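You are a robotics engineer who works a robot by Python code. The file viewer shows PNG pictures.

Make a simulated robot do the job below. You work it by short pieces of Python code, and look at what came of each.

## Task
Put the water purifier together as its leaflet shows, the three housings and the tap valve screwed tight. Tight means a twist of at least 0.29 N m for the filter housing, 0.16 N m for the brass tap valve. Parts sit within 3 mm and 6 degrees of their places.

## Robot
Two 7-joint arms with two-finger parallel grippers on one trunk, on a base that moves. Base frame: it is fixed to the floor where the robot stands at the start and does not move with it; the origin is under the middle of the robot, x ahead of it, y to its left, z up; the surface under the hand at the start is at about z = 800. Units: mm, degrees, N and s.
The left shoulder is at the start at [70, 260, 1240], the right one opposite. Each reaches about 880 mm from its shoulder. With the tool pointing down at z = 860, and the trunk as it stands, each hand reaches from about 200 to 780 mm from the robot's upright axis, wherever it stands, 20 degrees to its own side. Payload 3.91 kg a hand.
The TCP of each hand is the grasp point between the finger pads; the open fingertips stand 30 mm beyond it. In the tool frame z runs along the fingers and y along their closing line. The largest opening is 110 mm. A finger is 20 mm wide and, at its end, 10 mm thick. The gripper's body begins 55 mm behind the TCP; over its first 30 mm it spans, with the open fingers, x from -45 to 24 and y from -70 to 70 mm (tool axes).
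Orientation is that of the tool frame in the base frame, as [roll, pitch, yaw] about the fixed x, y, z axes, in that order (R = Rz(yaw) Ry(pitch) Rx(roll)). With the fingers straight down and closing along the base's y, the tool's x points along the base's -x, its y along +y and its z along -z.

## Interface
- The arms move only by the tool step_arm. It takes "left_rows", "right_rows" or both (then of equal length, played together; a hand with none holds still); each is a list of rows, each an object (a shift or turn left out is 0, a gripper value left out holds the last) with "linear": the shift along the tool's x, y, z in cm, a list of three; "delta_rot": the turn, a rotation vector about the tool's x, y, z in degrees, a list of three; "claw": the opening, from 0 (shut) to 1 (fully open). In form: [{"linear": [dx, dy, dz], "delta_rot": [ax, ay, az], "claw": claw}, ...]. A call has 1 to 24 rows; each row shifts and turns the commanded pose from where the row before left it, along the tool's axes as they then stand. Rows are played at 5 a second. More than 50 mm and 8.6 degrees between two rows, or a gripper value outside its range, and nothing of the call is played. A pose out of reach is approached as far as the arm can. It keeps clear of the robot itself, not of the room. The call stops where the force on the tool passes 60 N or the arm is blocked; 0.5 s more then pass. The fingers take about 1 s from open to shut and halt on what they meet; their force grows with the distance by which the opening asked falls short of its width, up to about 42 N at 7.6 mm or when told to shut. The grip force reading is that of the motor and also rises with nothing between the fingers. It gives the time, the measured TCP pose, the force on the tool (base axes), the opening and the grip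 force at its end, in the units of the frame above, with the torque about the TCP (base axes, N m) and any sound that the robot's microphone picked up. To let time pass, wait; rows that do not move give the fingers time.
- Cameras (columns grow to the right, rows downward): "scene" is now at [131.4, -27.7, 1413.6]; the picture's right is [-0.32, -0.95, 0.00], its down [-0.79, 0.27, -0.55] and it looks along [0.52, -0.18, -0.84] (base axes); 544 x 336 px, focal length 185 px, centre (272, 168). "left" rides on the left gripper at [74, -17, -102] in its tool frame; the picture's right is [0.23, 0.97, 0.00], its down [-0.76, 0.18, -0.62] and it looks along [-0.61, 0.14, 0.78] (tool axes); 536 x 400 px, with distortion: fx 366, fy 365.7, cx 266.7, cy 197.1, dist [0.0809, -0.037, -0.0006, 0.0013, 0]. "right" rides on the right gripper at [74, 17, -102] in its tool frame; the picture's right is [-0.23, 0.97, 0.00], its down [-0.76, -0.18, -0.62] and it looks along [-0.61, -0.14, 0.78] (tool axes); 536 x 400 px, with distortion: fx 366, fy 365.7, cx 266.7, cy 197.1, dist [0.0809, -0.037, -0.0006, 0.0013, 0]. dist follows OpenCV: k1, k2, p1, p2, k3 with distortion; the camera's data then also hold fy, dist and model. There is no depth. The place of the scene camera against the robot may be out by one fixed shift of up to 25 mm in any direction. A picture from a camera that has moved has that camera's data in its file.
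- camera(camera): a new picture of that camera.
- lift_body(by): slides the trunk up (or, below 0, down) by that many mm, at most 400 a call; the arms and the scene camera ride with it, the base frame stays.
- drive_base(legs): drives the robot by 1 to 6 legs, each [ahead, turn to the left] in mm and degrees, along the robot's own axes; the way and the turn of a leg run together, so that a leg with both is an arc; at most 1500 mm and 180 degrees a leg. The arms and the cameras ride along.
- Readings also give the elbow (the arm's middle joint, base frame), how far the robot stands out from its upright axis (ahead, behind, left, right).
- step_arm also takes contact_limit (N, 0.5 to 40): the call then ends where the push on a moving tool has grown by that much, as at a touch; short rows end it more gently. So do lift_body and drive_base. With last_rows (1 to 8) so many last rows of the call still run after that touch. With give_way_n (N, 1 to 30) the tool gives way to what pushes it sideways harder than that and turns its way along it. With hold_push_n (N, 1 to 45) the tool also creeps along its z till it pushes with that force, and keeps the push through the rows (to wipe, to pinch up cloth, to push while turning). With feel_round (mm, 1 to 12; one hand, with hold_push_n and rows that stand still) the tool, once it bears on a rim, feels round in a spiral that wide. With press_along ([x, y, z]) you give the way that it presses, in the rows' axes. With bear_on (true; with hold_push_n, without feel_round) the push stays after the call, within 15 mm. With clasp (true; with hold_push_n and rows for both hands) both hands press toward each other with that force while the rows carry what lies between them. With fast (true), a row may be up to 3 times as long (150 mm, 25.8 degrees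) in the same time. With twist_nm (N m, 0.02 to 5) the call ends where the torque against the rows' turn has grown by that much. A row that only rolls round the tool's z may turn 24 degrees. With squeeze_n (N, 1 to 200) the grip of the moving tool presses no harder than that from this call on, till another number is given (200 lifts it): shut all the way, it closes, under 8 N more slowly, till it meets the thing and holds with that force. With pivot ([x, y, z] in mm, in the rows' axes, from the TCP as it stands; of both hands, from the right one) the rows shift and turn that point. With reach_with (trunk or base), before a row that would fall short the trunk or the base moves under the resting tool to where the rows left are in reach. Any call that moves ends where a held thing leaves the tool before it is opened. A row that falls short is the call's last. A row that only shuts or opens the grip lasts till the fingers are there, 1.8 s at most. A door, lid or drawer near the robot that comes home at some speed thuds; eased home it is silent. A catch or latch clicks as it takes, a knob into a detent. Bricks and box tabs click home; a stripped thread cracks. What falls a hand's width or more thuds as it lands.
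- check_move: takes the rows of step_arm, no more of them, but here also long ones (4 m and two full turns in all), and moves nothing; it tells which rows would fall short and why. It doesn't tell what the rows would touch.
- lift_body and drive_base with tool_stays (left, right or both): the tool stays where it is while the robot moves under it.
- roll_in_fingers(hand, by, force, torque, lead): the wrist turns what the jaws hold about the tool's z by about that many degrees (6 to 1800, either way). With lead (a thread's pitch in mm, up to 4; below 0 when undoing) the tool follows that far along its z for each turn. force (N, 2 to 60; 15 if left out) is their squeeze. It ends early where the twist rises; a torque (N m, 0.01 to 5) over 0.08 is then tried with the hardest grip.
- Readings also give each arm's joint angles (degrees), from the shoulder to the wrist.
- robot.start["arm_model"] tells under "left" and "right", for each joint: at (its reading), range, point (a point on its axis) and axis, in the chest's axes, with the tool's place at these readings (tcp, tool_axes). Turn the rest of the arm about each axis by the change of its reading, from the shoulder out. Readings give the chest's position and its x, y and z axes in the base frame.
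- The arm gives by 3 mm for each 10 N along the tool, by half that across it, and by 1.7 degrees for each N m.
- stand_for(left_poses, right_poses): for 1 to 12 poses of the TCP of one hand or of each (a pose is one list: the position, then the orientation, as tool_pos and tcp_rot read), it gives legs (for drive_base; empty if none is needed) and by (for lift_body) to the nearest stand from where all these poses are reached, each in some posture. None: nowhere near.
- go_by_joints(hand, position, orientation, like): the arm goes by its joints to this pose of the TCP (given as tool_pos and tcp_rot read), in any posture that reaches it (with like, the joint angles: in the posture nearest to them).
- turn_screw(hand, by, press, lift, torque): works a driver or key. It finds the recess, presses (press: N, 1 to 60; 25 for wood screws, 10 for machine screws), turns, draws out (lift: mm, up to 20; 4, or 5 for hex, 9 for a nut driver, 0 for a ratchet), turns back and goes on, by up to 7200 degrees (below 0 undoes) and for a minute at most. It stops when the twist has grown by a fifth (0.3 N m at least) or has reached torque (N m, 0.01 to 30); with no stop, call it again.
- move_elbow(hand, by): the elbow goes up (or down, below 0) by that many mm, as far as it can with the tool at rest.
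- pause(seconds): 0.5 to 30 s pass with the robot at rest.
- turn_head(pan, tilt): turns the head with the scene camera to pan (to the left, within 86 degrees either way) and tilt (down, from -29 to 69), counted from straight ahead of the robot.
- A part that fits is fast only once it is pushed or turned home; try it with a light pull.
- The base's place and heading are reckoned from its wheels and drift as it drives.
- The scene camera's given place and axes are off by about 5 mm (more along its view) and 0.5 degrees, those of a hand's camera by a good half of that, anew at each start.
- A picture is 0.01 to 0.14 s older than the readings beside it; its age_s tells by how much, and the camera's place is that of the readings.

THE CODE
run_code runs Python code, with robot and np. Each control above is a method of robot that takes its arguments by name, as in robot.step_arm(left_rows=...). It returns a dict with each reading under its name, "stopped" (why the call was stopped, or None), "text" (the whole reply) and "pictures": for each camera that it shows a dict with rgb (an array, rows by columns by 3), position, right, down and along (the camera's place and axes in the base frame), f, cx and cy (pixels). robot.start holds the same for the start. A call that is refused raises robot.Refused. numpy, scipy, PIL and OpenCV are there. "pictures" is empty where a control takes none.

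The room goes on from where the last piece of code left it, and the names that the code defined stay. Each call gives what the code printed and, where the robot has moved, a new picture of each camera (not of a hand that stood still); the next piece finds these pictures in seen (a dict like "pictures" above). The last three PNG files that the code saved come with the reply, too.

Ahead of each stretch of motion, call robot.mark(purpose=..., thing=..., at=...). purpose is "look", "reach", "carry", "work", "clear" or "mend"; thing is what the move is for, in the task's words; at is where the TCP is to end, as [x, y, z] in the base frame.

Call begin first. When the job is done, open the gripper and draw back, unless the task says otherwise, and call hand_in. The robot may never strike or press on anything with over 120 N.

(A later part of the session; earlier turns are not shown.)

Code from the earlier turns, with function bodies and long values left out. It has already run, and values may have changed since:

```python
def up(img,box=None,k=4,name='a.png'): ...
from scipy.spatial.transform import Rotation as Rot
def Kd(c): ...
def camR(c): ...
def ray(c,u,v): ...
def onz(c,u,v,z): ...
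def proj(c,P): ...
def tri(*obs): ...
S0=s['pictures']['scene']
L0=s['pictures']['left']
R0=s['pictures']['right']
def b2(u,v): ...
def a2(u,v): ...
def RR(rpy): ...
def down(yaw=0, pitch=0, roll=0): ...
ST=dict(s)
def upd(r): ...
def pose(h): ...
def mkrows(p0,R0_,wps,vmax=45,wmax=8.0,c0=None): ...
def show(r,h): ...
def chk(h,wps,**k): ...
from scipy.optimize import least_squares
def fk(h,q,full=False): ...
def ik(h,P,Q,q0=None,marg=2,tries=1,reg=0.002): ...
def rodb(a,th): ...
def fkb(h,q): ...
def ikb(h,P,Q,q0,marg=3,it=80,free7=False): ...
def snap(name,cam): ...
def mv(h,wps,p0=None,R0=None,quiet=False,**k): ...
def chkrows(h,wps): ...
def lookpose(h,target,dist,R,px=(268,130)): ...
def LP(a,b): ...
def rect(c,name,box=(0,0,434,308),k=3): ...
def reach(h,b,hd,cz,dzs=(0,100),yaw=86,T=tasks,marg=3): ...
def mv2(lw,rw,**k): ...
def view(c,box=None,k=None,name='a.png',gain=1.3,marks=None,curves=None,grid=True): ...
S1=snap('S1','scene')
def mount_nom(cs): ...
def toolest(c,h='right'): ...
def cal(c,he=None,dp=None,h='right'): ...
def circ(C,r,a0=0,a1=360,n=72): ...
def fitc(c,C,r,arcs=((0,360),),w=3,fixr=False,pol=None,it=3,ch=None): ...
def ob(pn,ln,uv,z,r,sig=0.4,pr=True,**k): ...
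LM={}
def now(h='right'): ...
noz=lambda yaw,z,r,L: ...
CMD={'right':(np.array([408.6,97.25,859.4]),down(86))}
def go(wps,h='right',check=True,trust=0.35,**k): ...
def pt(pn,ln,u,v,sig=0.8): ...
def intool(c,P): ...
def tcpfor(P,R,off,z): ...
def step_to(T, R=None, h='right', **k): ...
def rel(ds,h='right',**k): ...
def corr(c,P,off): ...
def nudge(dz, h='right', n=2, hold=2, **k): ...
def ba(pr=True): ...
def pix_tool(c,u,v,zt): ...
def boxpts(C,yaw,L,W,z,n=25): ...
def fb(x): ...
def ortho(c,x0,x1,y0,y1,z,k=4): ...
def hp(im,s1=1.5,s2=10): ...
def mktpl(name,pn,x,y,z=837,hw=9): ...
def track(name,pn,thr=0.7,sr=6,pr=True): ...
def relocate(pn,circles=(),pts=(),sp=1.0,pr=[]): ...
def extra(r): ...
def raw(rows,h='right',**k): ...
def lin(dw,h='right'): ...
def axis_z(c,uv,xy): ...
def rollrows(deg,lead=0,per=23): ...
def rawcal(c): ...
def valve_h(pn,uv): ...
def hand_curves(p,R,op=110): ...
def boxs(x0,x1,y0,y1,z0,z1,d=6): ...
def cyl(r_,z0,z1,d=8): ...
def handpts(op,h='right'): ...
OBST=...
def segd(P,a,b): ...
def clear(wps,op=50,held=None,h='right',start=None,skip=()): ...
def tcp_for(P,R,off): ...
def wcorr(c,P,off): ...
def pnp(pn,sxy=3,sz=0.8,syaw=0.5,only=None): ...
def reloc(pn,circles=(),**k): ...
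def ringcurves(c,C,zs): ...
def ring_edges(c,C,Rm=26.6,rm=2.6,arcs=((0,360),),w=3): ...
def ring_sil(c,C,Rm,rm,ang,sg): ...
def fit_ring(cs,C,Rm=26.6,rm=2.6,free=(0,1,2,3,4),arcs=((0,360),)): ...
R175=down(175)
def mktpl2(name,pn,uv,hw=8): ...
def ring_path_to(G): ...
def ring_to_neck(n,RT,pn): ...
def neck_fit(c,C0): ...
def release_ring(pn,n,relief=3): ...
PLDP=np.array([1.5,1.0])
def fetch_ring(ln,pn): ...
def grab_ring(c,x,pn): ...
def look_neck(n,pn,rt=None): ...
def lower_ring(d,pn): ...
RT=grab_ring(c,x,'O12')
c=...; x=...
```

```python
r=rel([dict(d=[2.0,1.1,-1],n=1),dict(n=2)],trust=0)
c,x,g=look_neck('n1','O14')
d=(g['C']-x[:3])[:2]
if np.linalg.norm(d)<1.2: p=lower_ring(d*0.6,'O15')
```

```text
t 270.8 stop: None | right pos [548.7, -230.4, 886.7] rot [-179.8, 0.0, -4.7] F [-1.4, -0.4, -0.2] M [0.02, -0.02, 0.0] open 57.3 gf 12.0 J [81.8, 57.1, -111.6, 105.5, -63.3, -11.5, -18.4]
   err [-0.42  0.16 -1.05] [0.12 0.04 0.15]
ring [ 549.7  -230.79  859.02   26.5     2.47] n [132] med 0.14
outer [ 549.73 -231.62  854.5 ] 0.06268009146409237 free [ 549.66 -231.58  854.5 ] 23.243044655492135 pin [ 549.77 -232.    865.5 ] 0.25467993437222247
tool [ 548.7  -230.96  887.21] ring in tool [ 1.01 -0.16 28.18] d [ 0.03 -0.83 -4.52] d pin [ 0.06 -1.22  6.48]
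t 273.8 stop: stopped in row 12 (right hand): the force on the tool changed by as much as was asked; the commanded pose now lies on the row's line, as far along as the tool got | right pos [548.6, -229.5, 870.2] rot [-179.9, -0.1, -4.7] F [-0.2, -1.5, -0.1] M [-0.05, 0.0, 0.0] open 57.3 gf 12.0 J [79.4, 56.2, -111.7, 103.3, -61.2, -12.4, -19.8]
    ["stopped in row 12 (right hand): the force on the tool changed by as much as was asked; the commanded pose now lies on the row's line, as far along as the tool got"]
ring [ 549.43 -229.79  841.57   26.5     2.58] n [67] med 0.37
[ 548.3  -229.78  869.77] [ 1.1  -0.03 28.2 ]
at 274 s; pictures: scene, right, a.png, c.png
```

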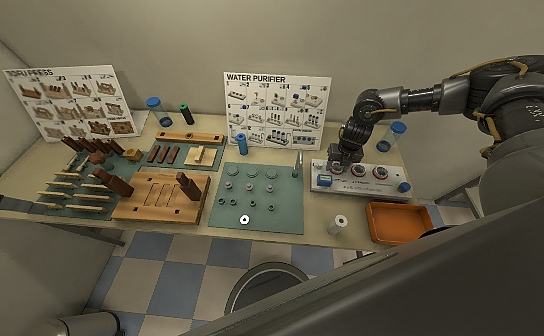

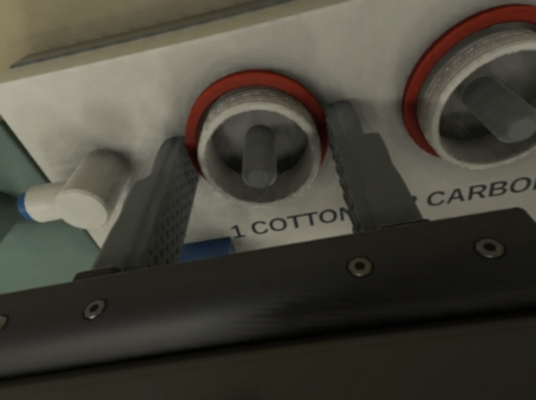

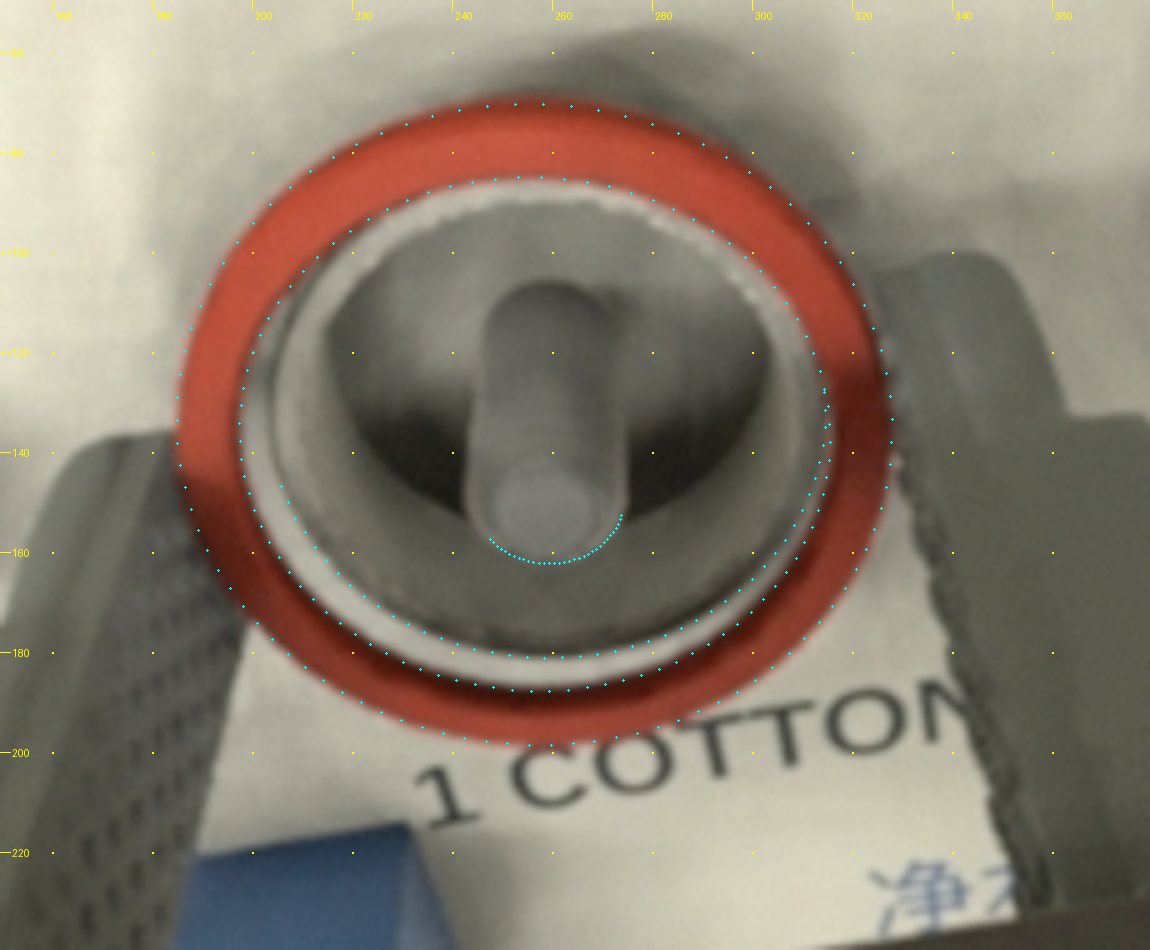

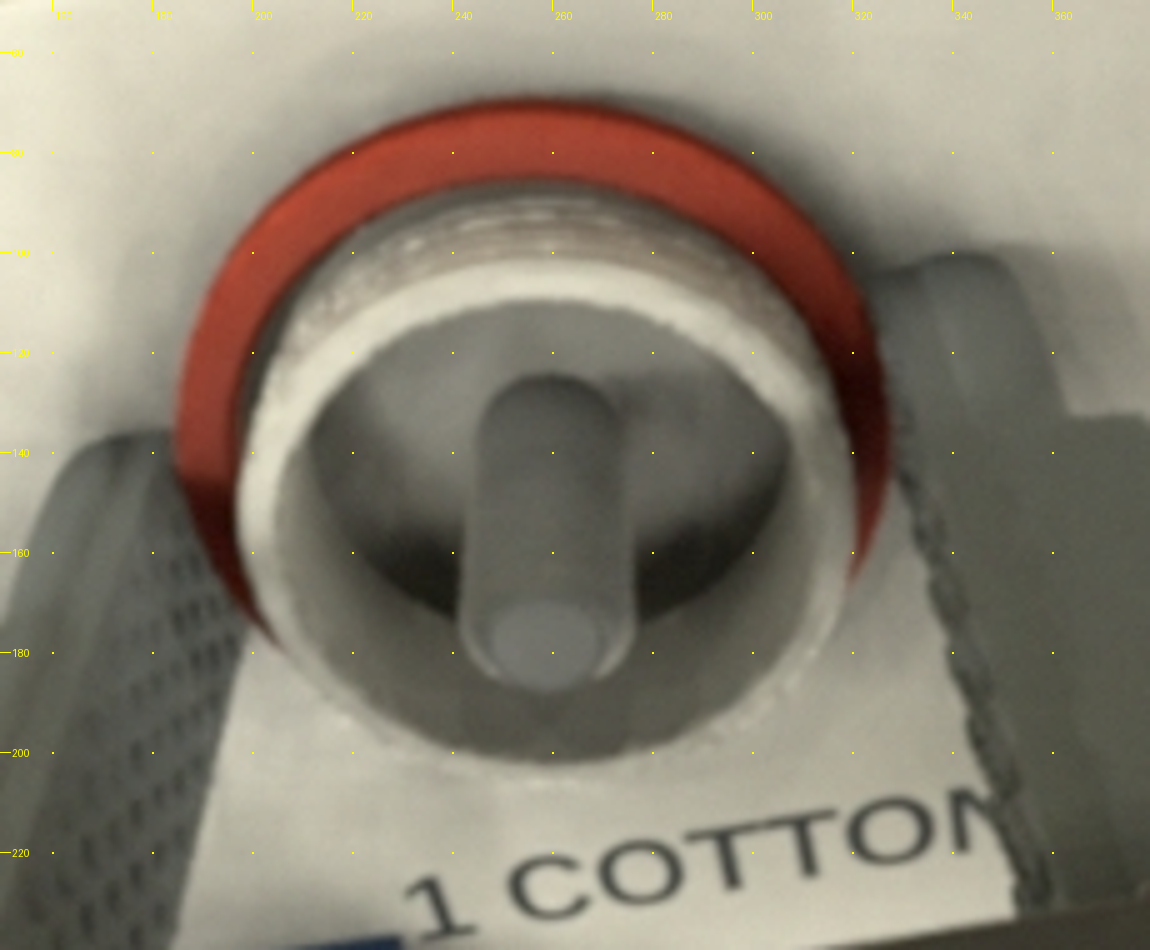

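```python
release_ring('O16','n1',relief=0)
S4=snap('S4','scene')
view(S4,(130,85,260,165),name='a.png',gain=1.3)
view(S4,(310,110,420,245),name='c.png',gain=1.3)
for uv in [(88,302),(118,240),(60,336),(100,315)]: print(uv,onz(S4,*uv,0))
```

```text
t 275.5 stop: None | right pos [549.6, -228.1, 904.4] rot [-179.8, -0.1, -4.7] F [0.1, -0.4, 0.6] M [-0.01, -0.02, -0.03] open 68.4 gf 0.0 J [83.3, 57.8, -110.1, 107.3, -66.1, -10.8, -17.0]
   err [ 0.92  0.68 -0.92] [0.07 0.03 0.04]
ring [ 549.12 -229.46  838.04   26.5     2.6 ] n [66] med 0.19
neck [ 548.97 -230.72  854.5 ] 20.794871919939666
(88, 302) [  28.19 1209.8    -0.  ]
(118, 240) [ 411.19 1199.08    0.  ]
(60, 336) [-139.08 1283.62    0.  ]
(100, 315) [ -35.12 1096.73    0.  ]
at 275 s; pictures: scene, right, b.png, a.png, c.png
```

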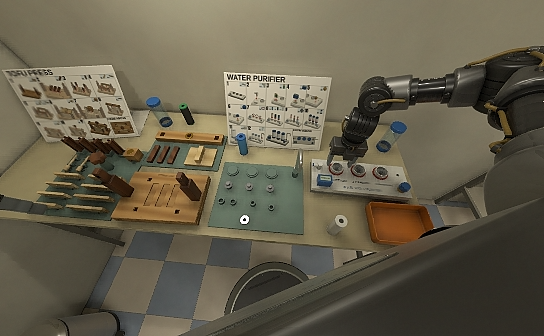

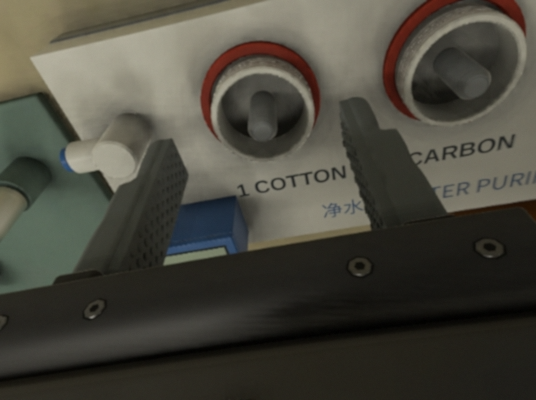

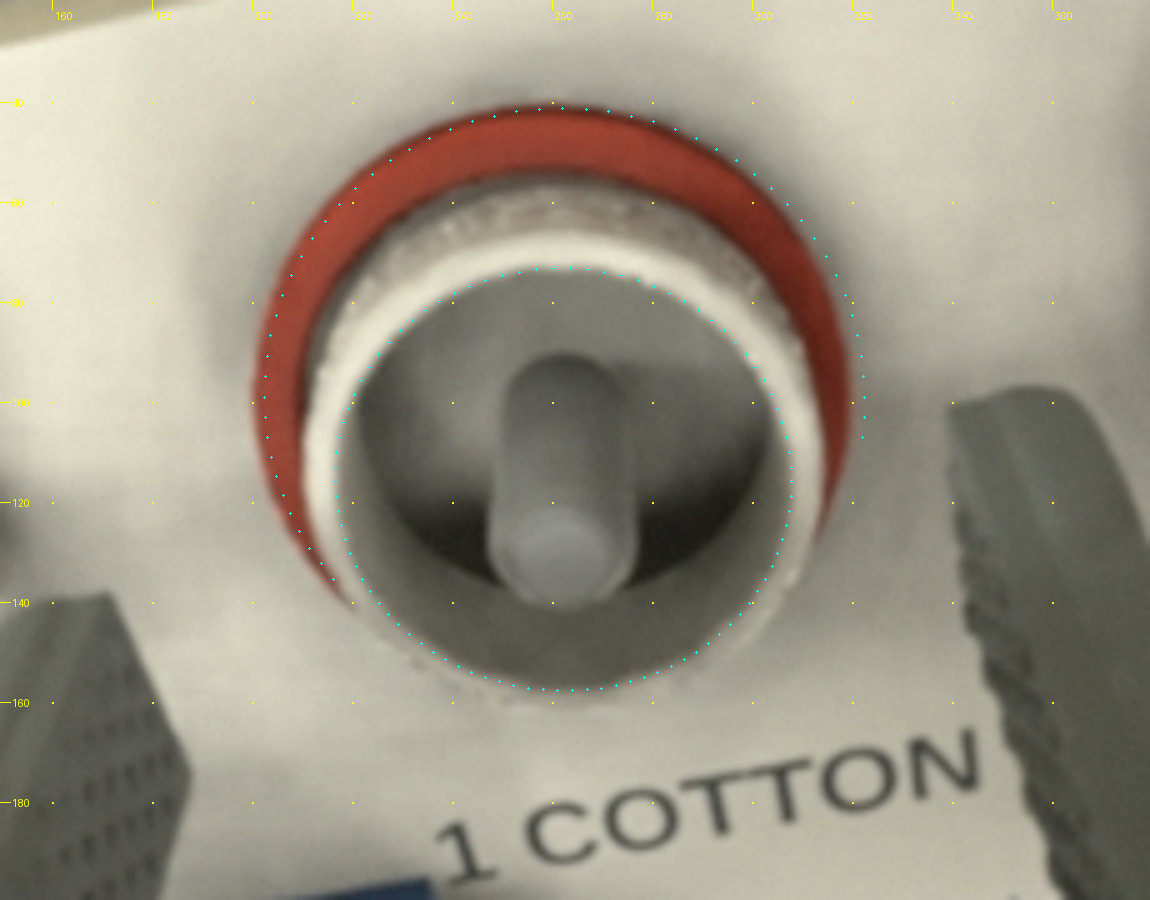

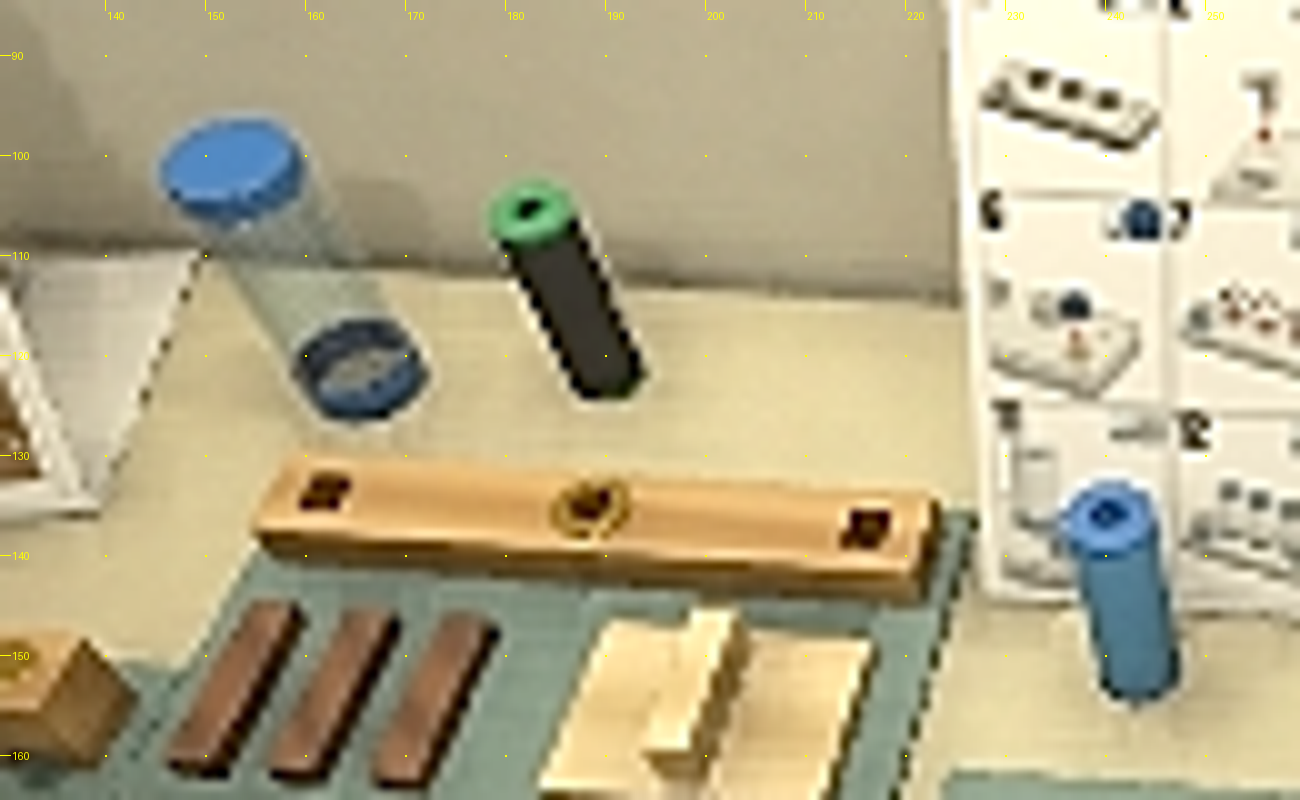

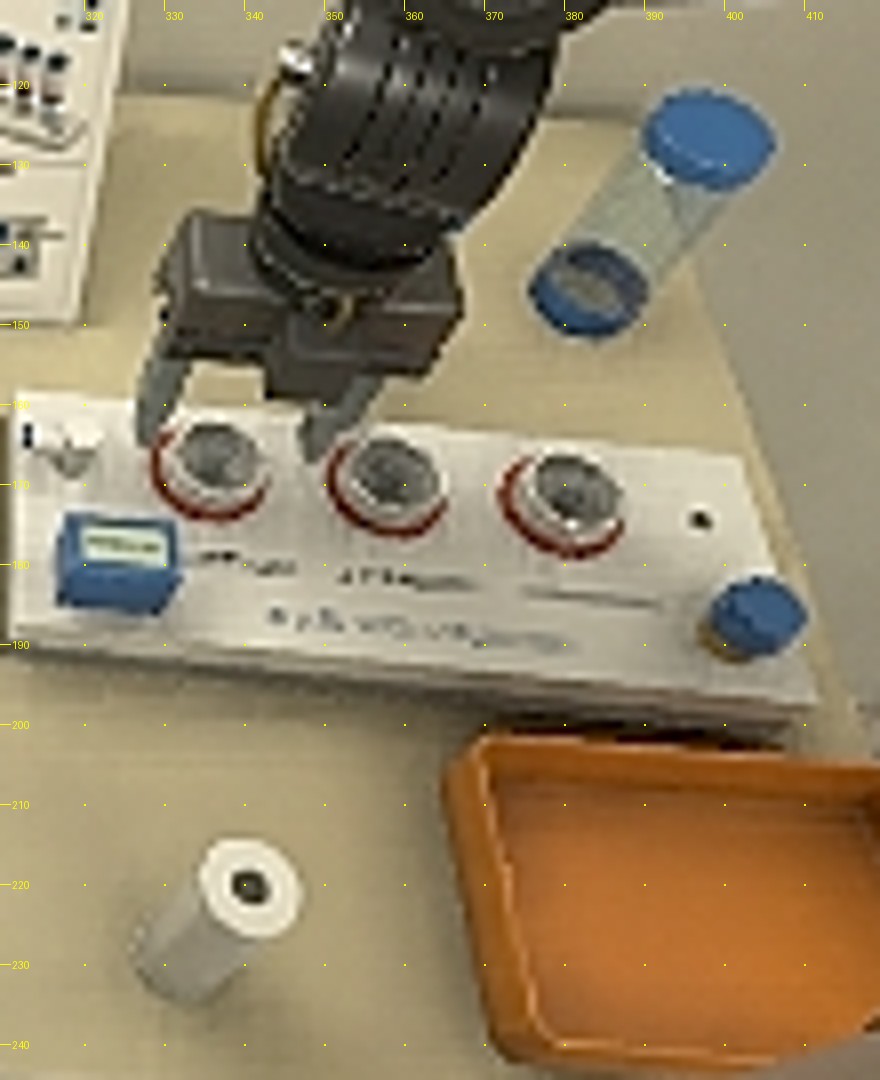

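```python
def scal(c,obs):
    P=np.array([o[0] for o in obs],float);UV=np.array([o[1] for o in obs],float)
    def mk(x):
        M=(Rot.from_rotvec(x[3:],degrees=True)*Rot.from_matrix(camR(c))).as_matrix();o=dict(c);o.update(position=np.array(c['position'])+x[:3],right=M[:,0],down=M[:,1],along=M[:,2]);return o
    o=least_squares(lambda x:np.r_[x[:3]/8,x[3:]/0.5,((proj(mk(x),P)-UV)/0.4).ravel()],np.zeros(6));print(o.x,np.abs(o.fun[6:]*.4).max());return mk(o.x)
S1c=scal(S1,[([549,112,815],(251.3,170.3)),([543,30,815],(271,171.7)),([555,194,815],(231.7,168.8)),([345.9,124,812],(244,218.9)),([557,-160.6,837],(318.3,166.5)),([529.4,-469.3,837],(397.5,173.3)),([464.6,-458.8,837],(400.7,188.3)),([371,-50.8,823.6],(292.6,212)),([433,-490,837],(412.3,196.3))])
sh=np.array([0.3,-0.2])
for n,bot,top in [('blue',(243.3,151.3),(240.3,136.2)),('black',(190.3,121.7),(182.5,105.3)),('h3',(165.5,122.3),(152.6,100.6)),('white',(332,229.2),(340.7,220.2)),('h2',(382.7,146.5),(398,126.2))]:
    b=onz(S1c,*(np.array(bot)+sh),802);z=axis_z(S1c,np.array(top)+sh,b);print(n,b,z,onz(S1c,*(np.array(top)+sh),902 if n[0]!='h' else 935))
b=onz(S1c,351.3,151.3,802);print('h1',b,axis_z(S1c,(362.7,131.2),b))
print('blue via left',tri((L0,158,166),(S0,175.2,142.4)))
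c=cal(R0);print('R0 housings',onz(c,276,150,802),onz(c,163.5,199,802),axis_z(c,(280.5,225),onz(c,276,150,802)))
```

```text
[  8.74  -2.75 -11.     0.19   0.17  -0.45] 0.35404485762310856
blue [659.2  157.45 802.  ] (np.float64(901.2052220014947), np.float64(0.8834831585257616)) [658.7 156.4 902. ]
black [845.73 447.35 802.  ] (np.float64(902.4669285584661), np.float64(1.2275484264461793)) [846.95 446.66 902.  ]
h3 [839.53 572.74 802.  ] (np.float64(930.1618927158933), np.float64(3.9927095784082427)) [835.67 564.6  935.  ]
white [ 318.62 -189.24  802.  ] (np.float64(902.7552308741494), np.float64(0.8256598656610931)) [ 319.48 -188.97  902.  ]
h2 [ 697.21 -481.22  802.  ] (np.float64(928.2481864471316), np.float64(1.5434823098452792)) [ 691.23 -473.81  935.  ]
h1 [ 665.73 -329.49  802.  ] (np.float64(929.5651256332638), np.float64(0.555276150273157))
blue via left (array([661.21, 161.35, 902.86]), [1.9, 1.9])
R0 housings [ 664.99 -330.48  802.  ] [ 702.97 -485.79  802.  ] (np.float64(929.9390171141764), np.float64(0.8648899944553378))
at 275 s; pictures: none, as the robot has not moved
```

```python
OBST['white']=[((319,-189,800),(319,-189,890),19)];OBST['blue']=[((659,158,800),(659,158,890),19)]
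OBST['h1']=[((665,-330,800),(665,-330,908),32)];OBST['h2']=[((700,-483,800),(700,-483,908),32)]
OBST['leaf']=[((LP(a,0)),(LP(a,308)),3) for a in range(0,435,20)]
for pit in (0,-10,-15):
    RB_=down(175,pit);off=RB_.apply([0,0,15])
    w=[dict(p=[600,-160,930]),dict(p=[628,-62,945]),dict(p=[640,60,955],R=RB_),dict(p=np.array([659,158,935])-off),dict(p=np.array([659,158,882])-off)]
    print(pit,end=' ');clear(w,56,skip=('blue',));chkrows('right',w)
```

```text
0 clear {'spout': (32, [617.0, -101.0, 939.0]), 'leaf': (41, [659.0, 158.0, 897.0])}
13 every row is in reach
-10 clear {'spout': (32, [617.0, -101.0, 939.0])}
13 every row is in reach
-15 clear {'spout': (32, [617.0, -101.0, 939.0])}
13 every row is in reach
at 275 s; pictures: scene
```

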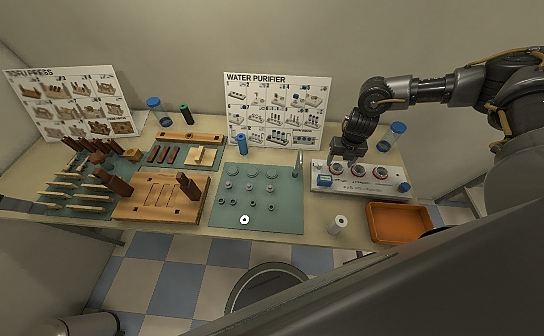

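```python
robot.mark(purpose='reach',thing='blue membrane cartridge',at=[659,158,897])
w=[dict(p=[600,-160,930]),dict(p=[628,-62,945]),dict(p=[640,60,958],c=60),dict(p=[655,150,962]),dict(p=[659,158,948],R=R175,n=2),dict(n=2)]
r=go(w,trust=0.5);c=cal(snap('C1','right'))
g=fitc(c,[659,158,902],18,w=9,pol=-1,ch=[-.7,0,1],arcs=((90,270),));gi=fitc(c,g['C'],6.3,w=5,pol=1);print(g['C'],g['r'],gi['C'],gi['r'])
view(c,(160,10,370,200),curves=[g['pts'],gi['pts']])
```

```text
t 279.0 stop: None | right pos [659.7, 159.3, 949.4] rot [-179.9, 0.1, -5.2] F [0.5, 0.0, 0.0] M [-0.01, -0.01, 0.0] open 59.9 gf 0.1 J [85.9, -15.1, -139.8, 21.8, -62.2, 42.1, -14.7]
   err [0.75 0.09 0.97] [ 0.12  0.07 -0.15]
[661.   156.68 902.  ] 18.692388339329145 [660.65 156.88 902.  ] 7.280072645654243
at 279 s; pictures: scene, right, a.png
```

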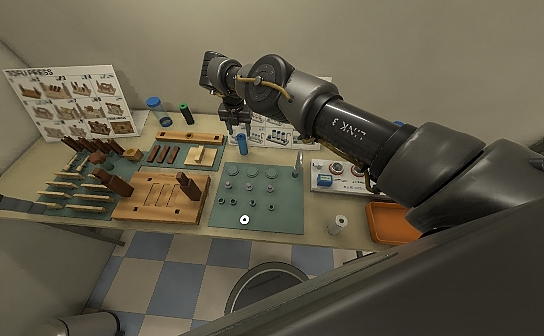

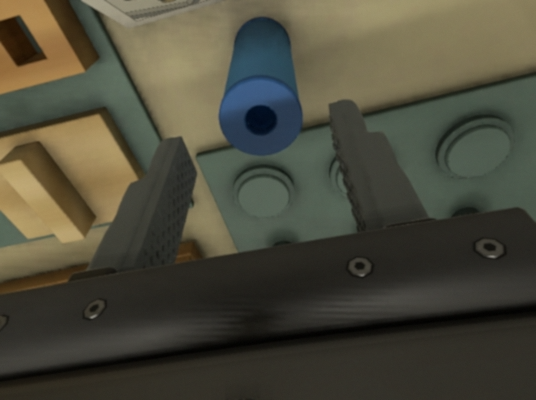

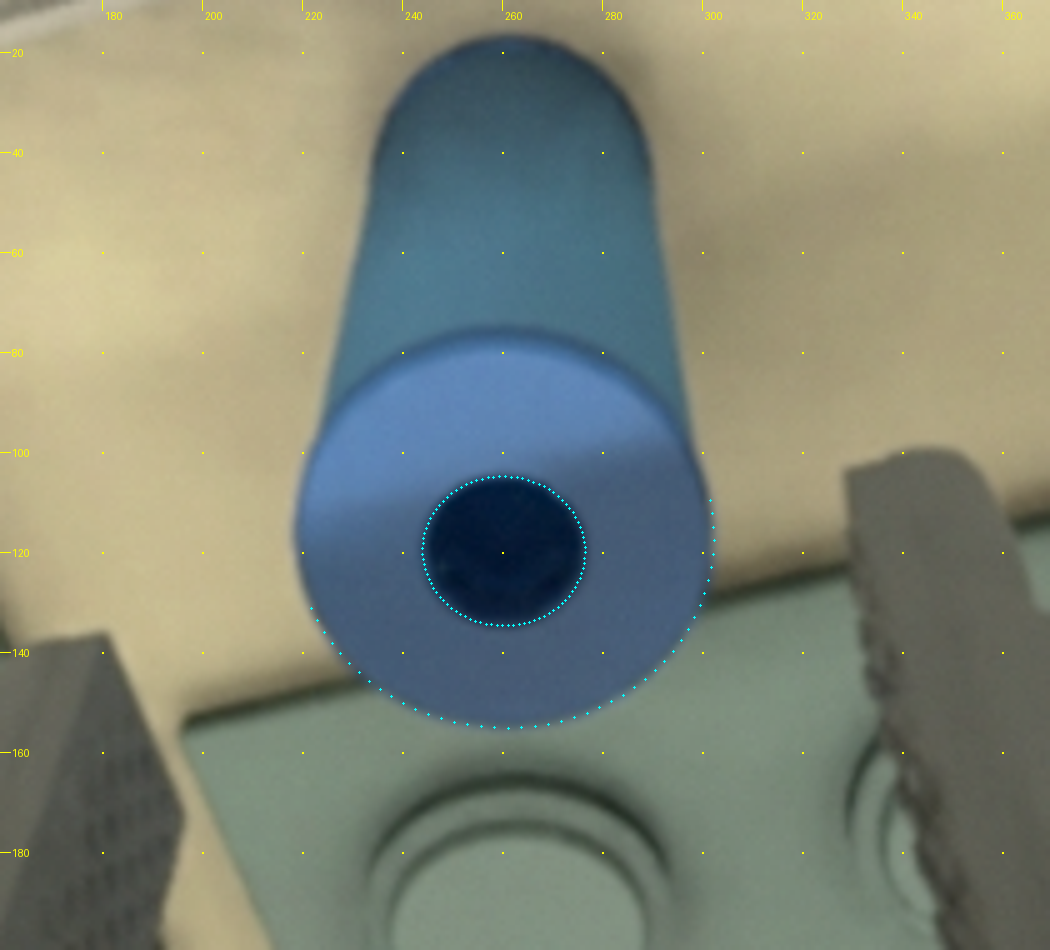

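```python
gb=fitc(c,[*gi['C'][:2],802],18.5,w=4,pol=1,arcs=((-70,70),),fixr=True,ch=[1,0,0]);print(gb['C'],gb['rms'])
def grab_top(c,P,zt,op,sq=25,v=14):
    e=intool(c,P)-[0,-0.2,zt];d=c['T'][1].apply(e);print('move',d)
    return rel([dict(d=[d[0],d[1],-10],n=1,c=op),dict(d=[0,0,d[2]+10],v=v),dict(n=1),dict(c=0,n=1)],squeeze_n=sq,trust=0)
r=grab_top(c,(gi['C']*2+np.r_[gb['C'][:2],902])/3,-4,52)
def cart_in_hand(pn,zt=-4,pol=1,ch=None):
    c=cal(snap(pn,'right'));p,R=c['T'];yaw=np.degrees(np.arctan2(*R.as_matrix()[1::-1,0]))
    gi=fitc(c,p+R.apply([0,0,zt]),7.2,w=6,pol=1)
    gb=fitc(c,p+R.apply([0,0,zt+100]),18.5,w=5,pol=pol,arcs=((yaw-65,yaw+65),),fixr=True,ch=ch)
    print('top',intool(c,gi['C']),gi['r'],'bottom',intool(c,gb['C']),gb['rms'])
    view(c,(170,30,360,270),curves=[gi['pts'],gb['pts']],gain=1.5);return c,gi,gb
c,gi,gb=cart_in_hand('C2',ch=[1,0,0])
```

```text
[661.65 156.6  802.  ] 0.1158991929386822
move [  1.21  -1.49 -50.97]
NOT MOVED: right hand would fall short: row 3, 4 (row 3: joint 3 at its end (1 is at the shoulder); short by 5.0 mm and 0.0 degrees; another posture of the arm reaches the last pose; with reach_with the robot looks for a place from which the rows are in reach)
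top [-0.23  0.29 -4.  ] 6.925472285902039 bottom [ 0.2   0.67 96.  ] 0.8241390234975292
at 279 s; pictures: scene, a.png
```

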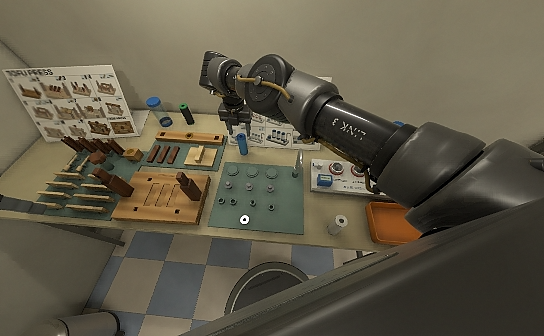

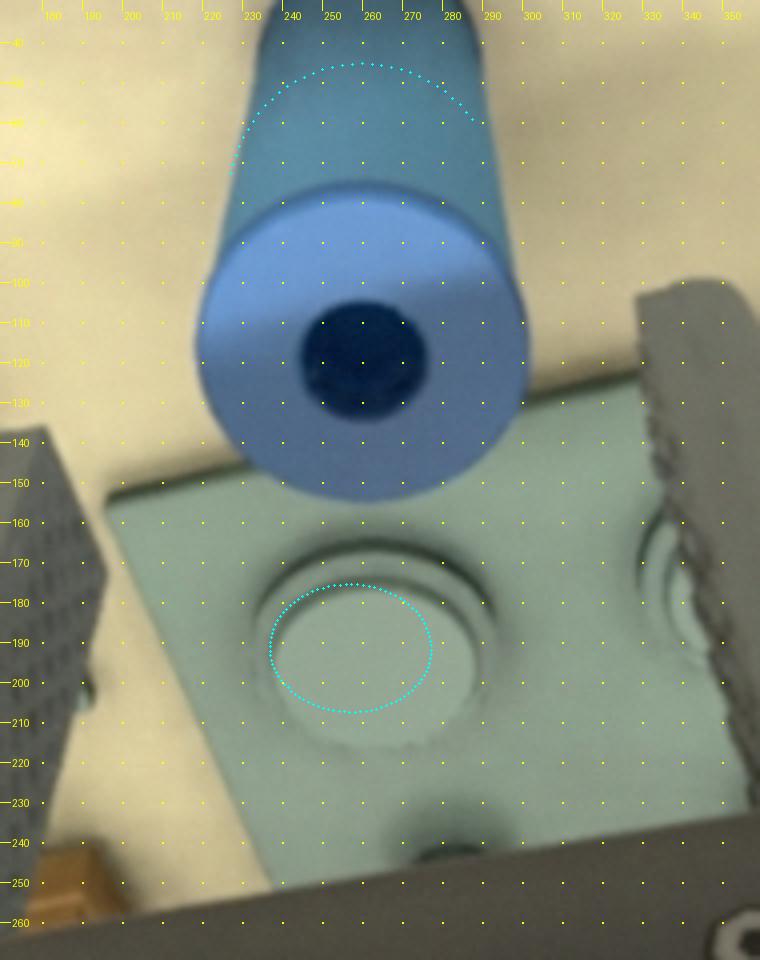

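```python
def lift(by,**k):
    z0=ST['chest position'][2]
    r=upd(robot.lift_body(by=by,**k));show(r,'right');print('chest',r['chest position'])
    p,R=CMD['right'];CMD['right']=(p+[0,0,by],R);return r
r=rel([dict(d=[1.0,-1.5,0],n=1,c=52)],trust=0)
lift(-50)
r=rel([dict(c=0,n=1),dict(n=1)],squeeze_n=25,trust=0.5)
c,gi,gb=cart_in_hand('C2',ch=[1,0,0])
```

```text
t 279.9 stop: None | right pos [660.6, 155.9, 949.9] rot [-180.0, 0.1, -5.2] F [0.5, -0.5, -0.6] M [0.02, 0.03, -0.04] open 53.6 gf 0.0 J [86.3, -14.5, -140.3, 23.2, -61.1, 42.1, -13.6]
   err [ 0.35 -0.79  0.7 ] [-0.05  0.02 -0.09]
t 281.5 stop: None | right pos [660.8, 156.7, 899.9] rot [-180.0, 0.0, -5.2] F [0.1, -0.1, -0.3] M [0.01, 0.05, -0.01] open 51.7 gf 0.0 J [86.3, -14.4, -139.9, 23.5, -61.2, 41.7, -13.6]
chest [-0.9, 0.9, 1257.0]
t 282.6 stop: None | right pos [660.9, 156.7, 899.8] rot [-180.0, 0.0, -5.2] F [0.3, 0.6, 0.9] M [-0.02, 0.02, 0.01] open 35.8 gf 24.4 J [86.3, -14.5, -140.2, 23.4, -61.0, 42.0, -13.5]
   err [ 0.46 -0.34  1.8 ] [-0.06 -0.06 -0.1 ]
top [ 0.52  0.37 -4.  ] 7.366003050460136 bottom [ 1.03  0.16 96.  ] 0.11673891624404942
at 283 s; pictures: scene, right, left, a.png
```

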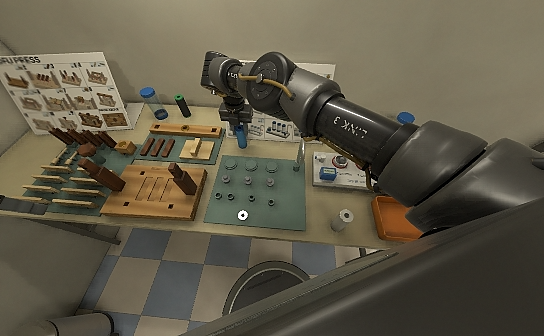

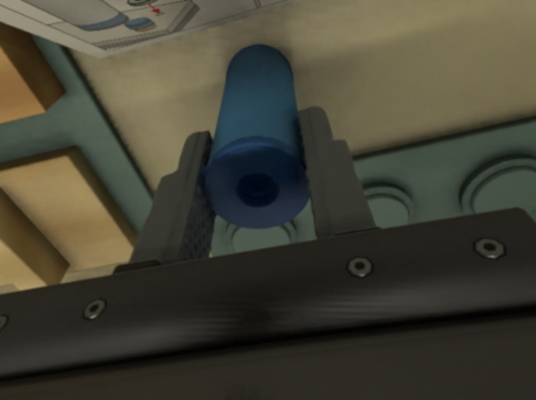

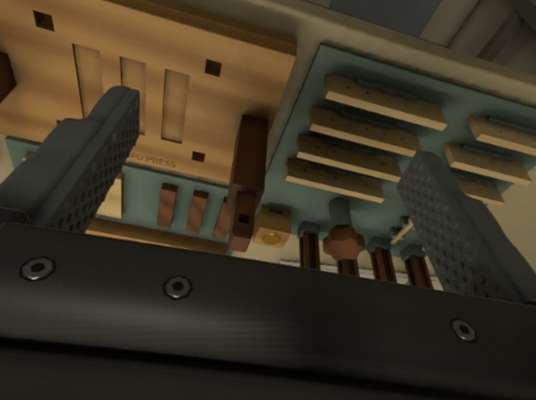

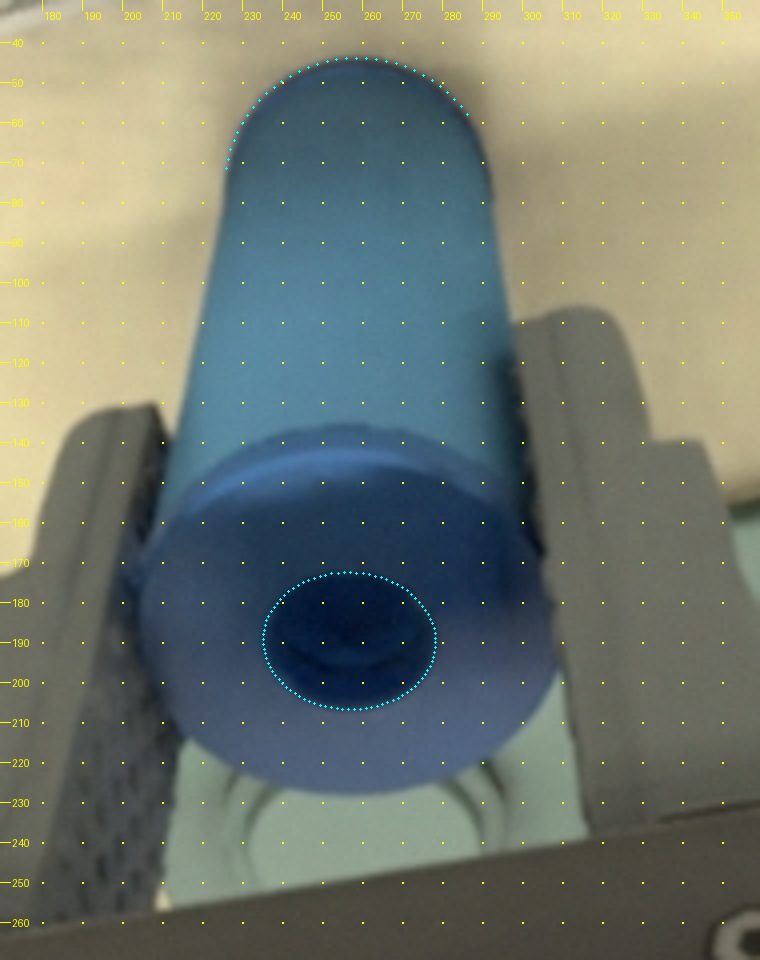

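```python
def cart_pts(zb=98,r_=18.5): return cyl(r_,zb-100,zb)
CT=np.array([0.4,0.1,97.7])
N=LM['n3']-[PLDP[0],PLDP[1],0];T=tcp_for([N[0],N[1],872],R175,CT)
robot.mark(purpose='carry',thing='blue membrane cartridge',at=[T[0],T[1],935])
lift(143)
del OBST['blue']
w=[dict(p=[635,40,1035]),dict(p=[625,-62,1025]),dict(p=[595,-190,1015]),dict(p=T+[5,18,34]),dict(p=T+[0,0,22],n=1),dict(p=T,R=R175,n=3),dict(n=3)]
if clear(w,37,held=cart_pts())>10:
    r=go(w,trust=0.5)
    if r:
        c,gi,gb=cart_in_hand('C3',zt=-2.3,ch=[1,0,0]);view(c,(0,0,536,270),k=3,name='b.png')
```

```text
t 285.0 stop: None | right pos [660.6, 156.6, 1041.7] rot [-180.0, 0.0, -5.2] F [0.2, 0.7, -1.2] M [-0.03, 0.01, 0.0] open 35.8 gf 24.6 J [86.4, -14.4, -139.7, 23.5, -61.4, 41.6, -13.7]
chest [0.2, 0.8, 1398.7]
clear {}
t 289.3 stop: None | right pos [530.9, -400.7, 970.0] rot [-180.0, 0.0, -5.2] F [0.5, 0.4, 0.8] M [-0.01, -0.02, 0.04] open 35.8 gf 24.9 J [86.0, 76.9, -122.0, 100.1, -54.5, -6.7, -43.2]
   err [-1.74  0.86 -0.36] [ 0.02 -0.03 -0.17]
top [-0.74  0.12 -2.3 ] 7.291616220323331 bottom [ 0.52 -0.21 97.7 ] 0.3581042003528233
at 289 s; pictures: scene, right, left, a.png, b.png
```

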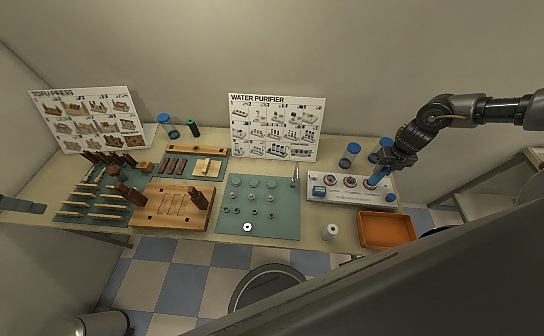

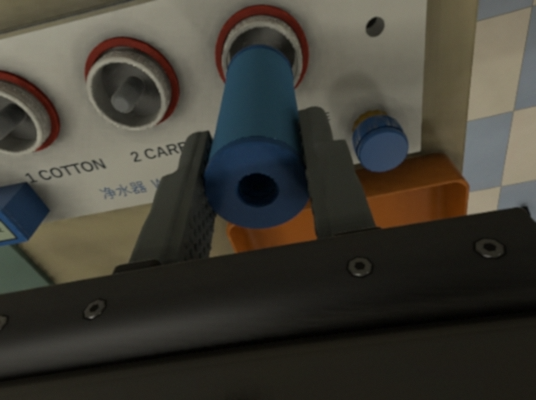

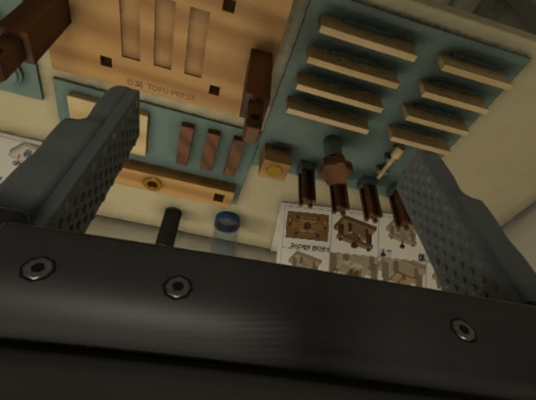

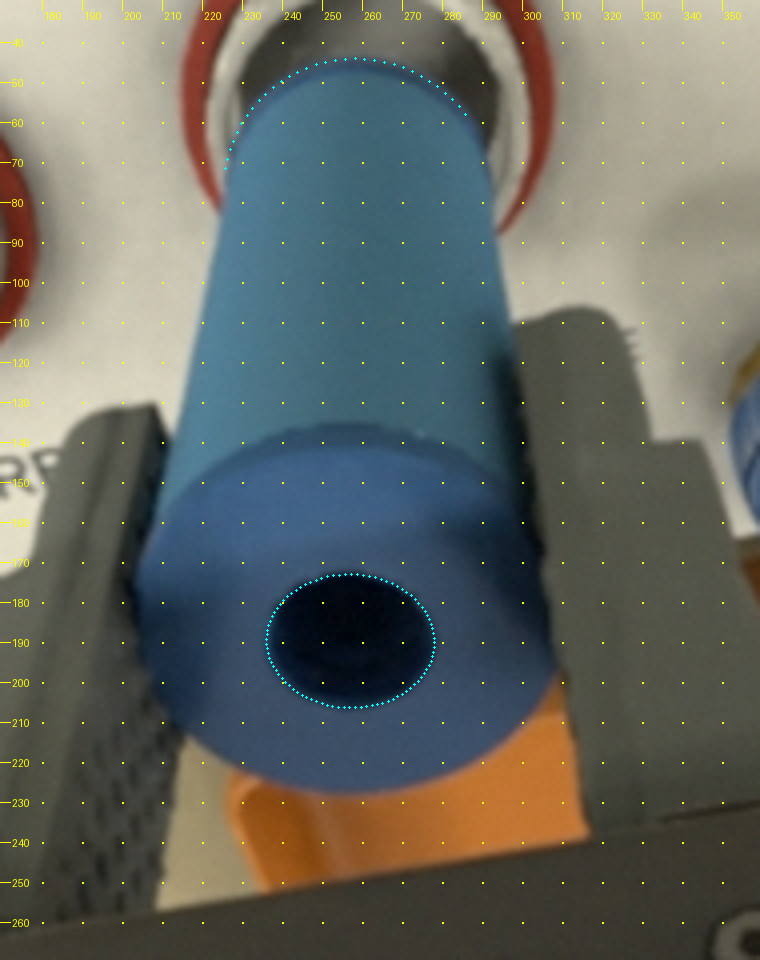

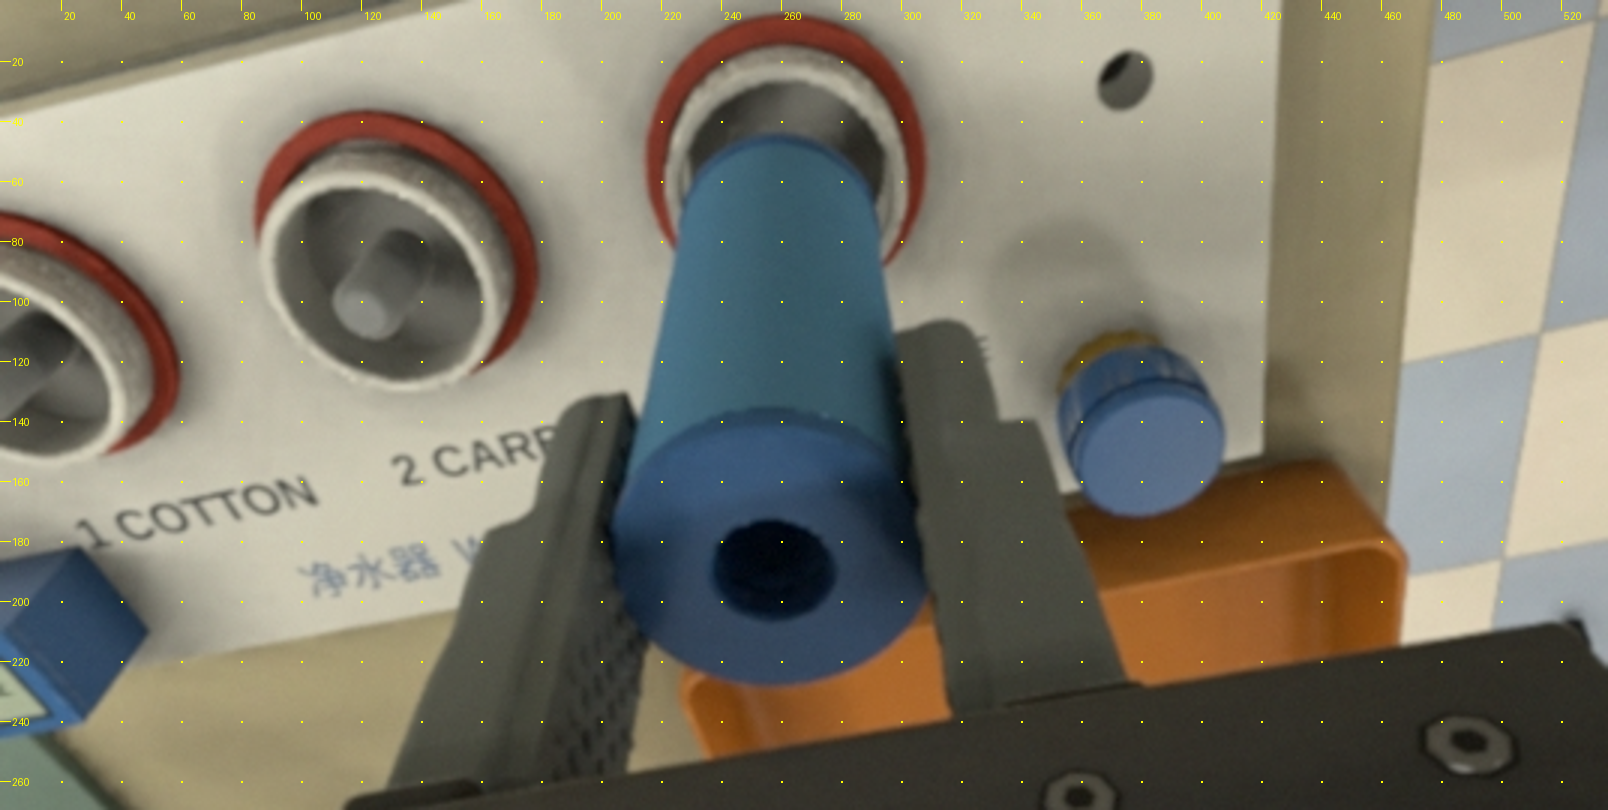

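```python
def cart_align(pn,n,ch=None,pol=1,off=None,zb=None):
    c=cal(snap(pn,'right'));p,R=c['T'];yaw=np.degrees(np.arctan2(*R.as_matrix()[1::-1,0]))
    N=LM[n]-[PLDP[0],PLDP[1],0]
    g=fitc(c,N,20.75,w=6,pol=1,arcs=((yaw-70,yaw+70),),fixr=True,ch=[0,.5,.5])
    B=p+R.apply(CT)
    d=g['C']-B
    print('tool',p,'neck',g['C'],g['rms'],'bottom',B,'d',d)
    view(c,(200,0,330,130),curves=[g['pts'],proj(c,circ(B,18.5,yaw-65,yaw+65,30))],gain=1.4);return c,d
CT=np.array([0.55,-0.05,97.7])
g2=fitc(c,LM['n2']-[PLDP[0],PLDP[1],0],20.75,w=5,pol=1,ch=[0,.5,.5]);print(g2['C'],g2['r'])
c,d=cart_align('C3','n3')
```

```text
[ 540.51 -317.4   854.5 ] 20.532662873327737
tool [ 530.39 -400.93  969.34] neck [ 532.43 -402.69  854.5 ] 0.12864350252865042 bottom [ 530.98 -400.89  871.64] d [  1.45  -1.8  -17.14]
at 289 s; pictures: a.png
```

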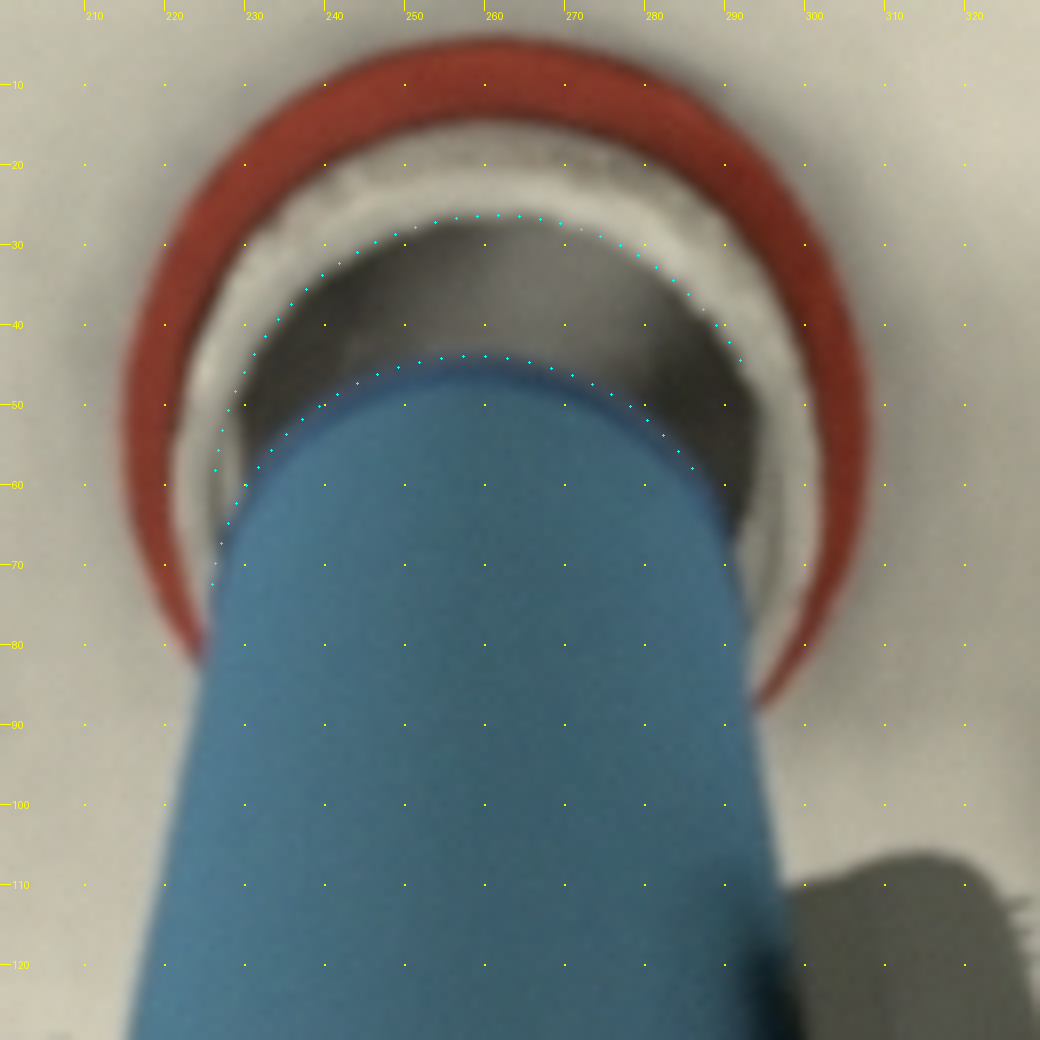

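```python
def settle_and_insert(d,n,pn,zend=931):
    if np.linalg.norm(d[:2])>1.0:
        r=rel([dict(d=[d[0]*.9,d[1]*.9,-2],n=1),dict(n=2)],trust=0)
        c,d=cart_align(pn+'a',n)
        if np.linalg.norm(d[:2])>1.5: print('still off');return d
    p,R=CMD['right'];robot.mark(purpose='work',thing='cartridge',at=[p[0],p[1],zend+4])
    r=rel([dict(d=[d[0]*.7,d[1]*.7,-1],n=1),dict(d=[0,0,-8],v=2),dict(d=[0,0,zend-(p[2]-9)],v=3.5)],contact_limit=7,trust=0)
    c,d=cart_align(pn+'b',n);return d
d=settle_and_insert(d,'n3','C4')
```

```text
t 290.0 stop: None | right pos [532.5, -402.9, 967.1] rot [-179.9, -0.2, -5.3] F [0.6, 0.7, 1.2] M [0.08, -0.08, -0.01] open 35.8 gf 24.5 J [85.7, 77.0, -122.1, 99.4, -53.9, -6.5, -43.9]
   err [-0.44 -1.07 -0.49] [ 0.08 -0.14 -0.18]
tool [ 532.12 -404.06  967.02] neck [ 532.39 -402.7   854.5 ] 0.241154558777601 bottom [ 532.93 -403.89  869.33] d [ -0.54   1.19 -14.83]
t 293.1 stop: stopped in row 13 (right hand): the force on the tool changed by as much as was asked; the commanded pose now lies on the row's line, as far along as the tool got | right pos [533.3, -401.2, 939.7] rot [-179.9, 0.0, -5.3] F [0.8, 0.9, 0.8] M [-0.03, 0.0, 0.04] open 35.8 gf 23.9 J [81.0, 74.3, -122.4, 96.0, -49.1, -6.3, -44.3]
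    ["stopped in row 13 (right hand): the force on the tool changed by as much as was asked; the commanded pose now lies on the row's line, as far along as the tool got"]
tool [ 533.57 -401.78  939.82] neck [ 532.79 -401.65  854.5 ] 0.13202958884698898 bottom [ 534.1  -401.67  842.12] d [-1.31  0.02 12.38]
at 293 s; pictures: scene, right, a.png
```

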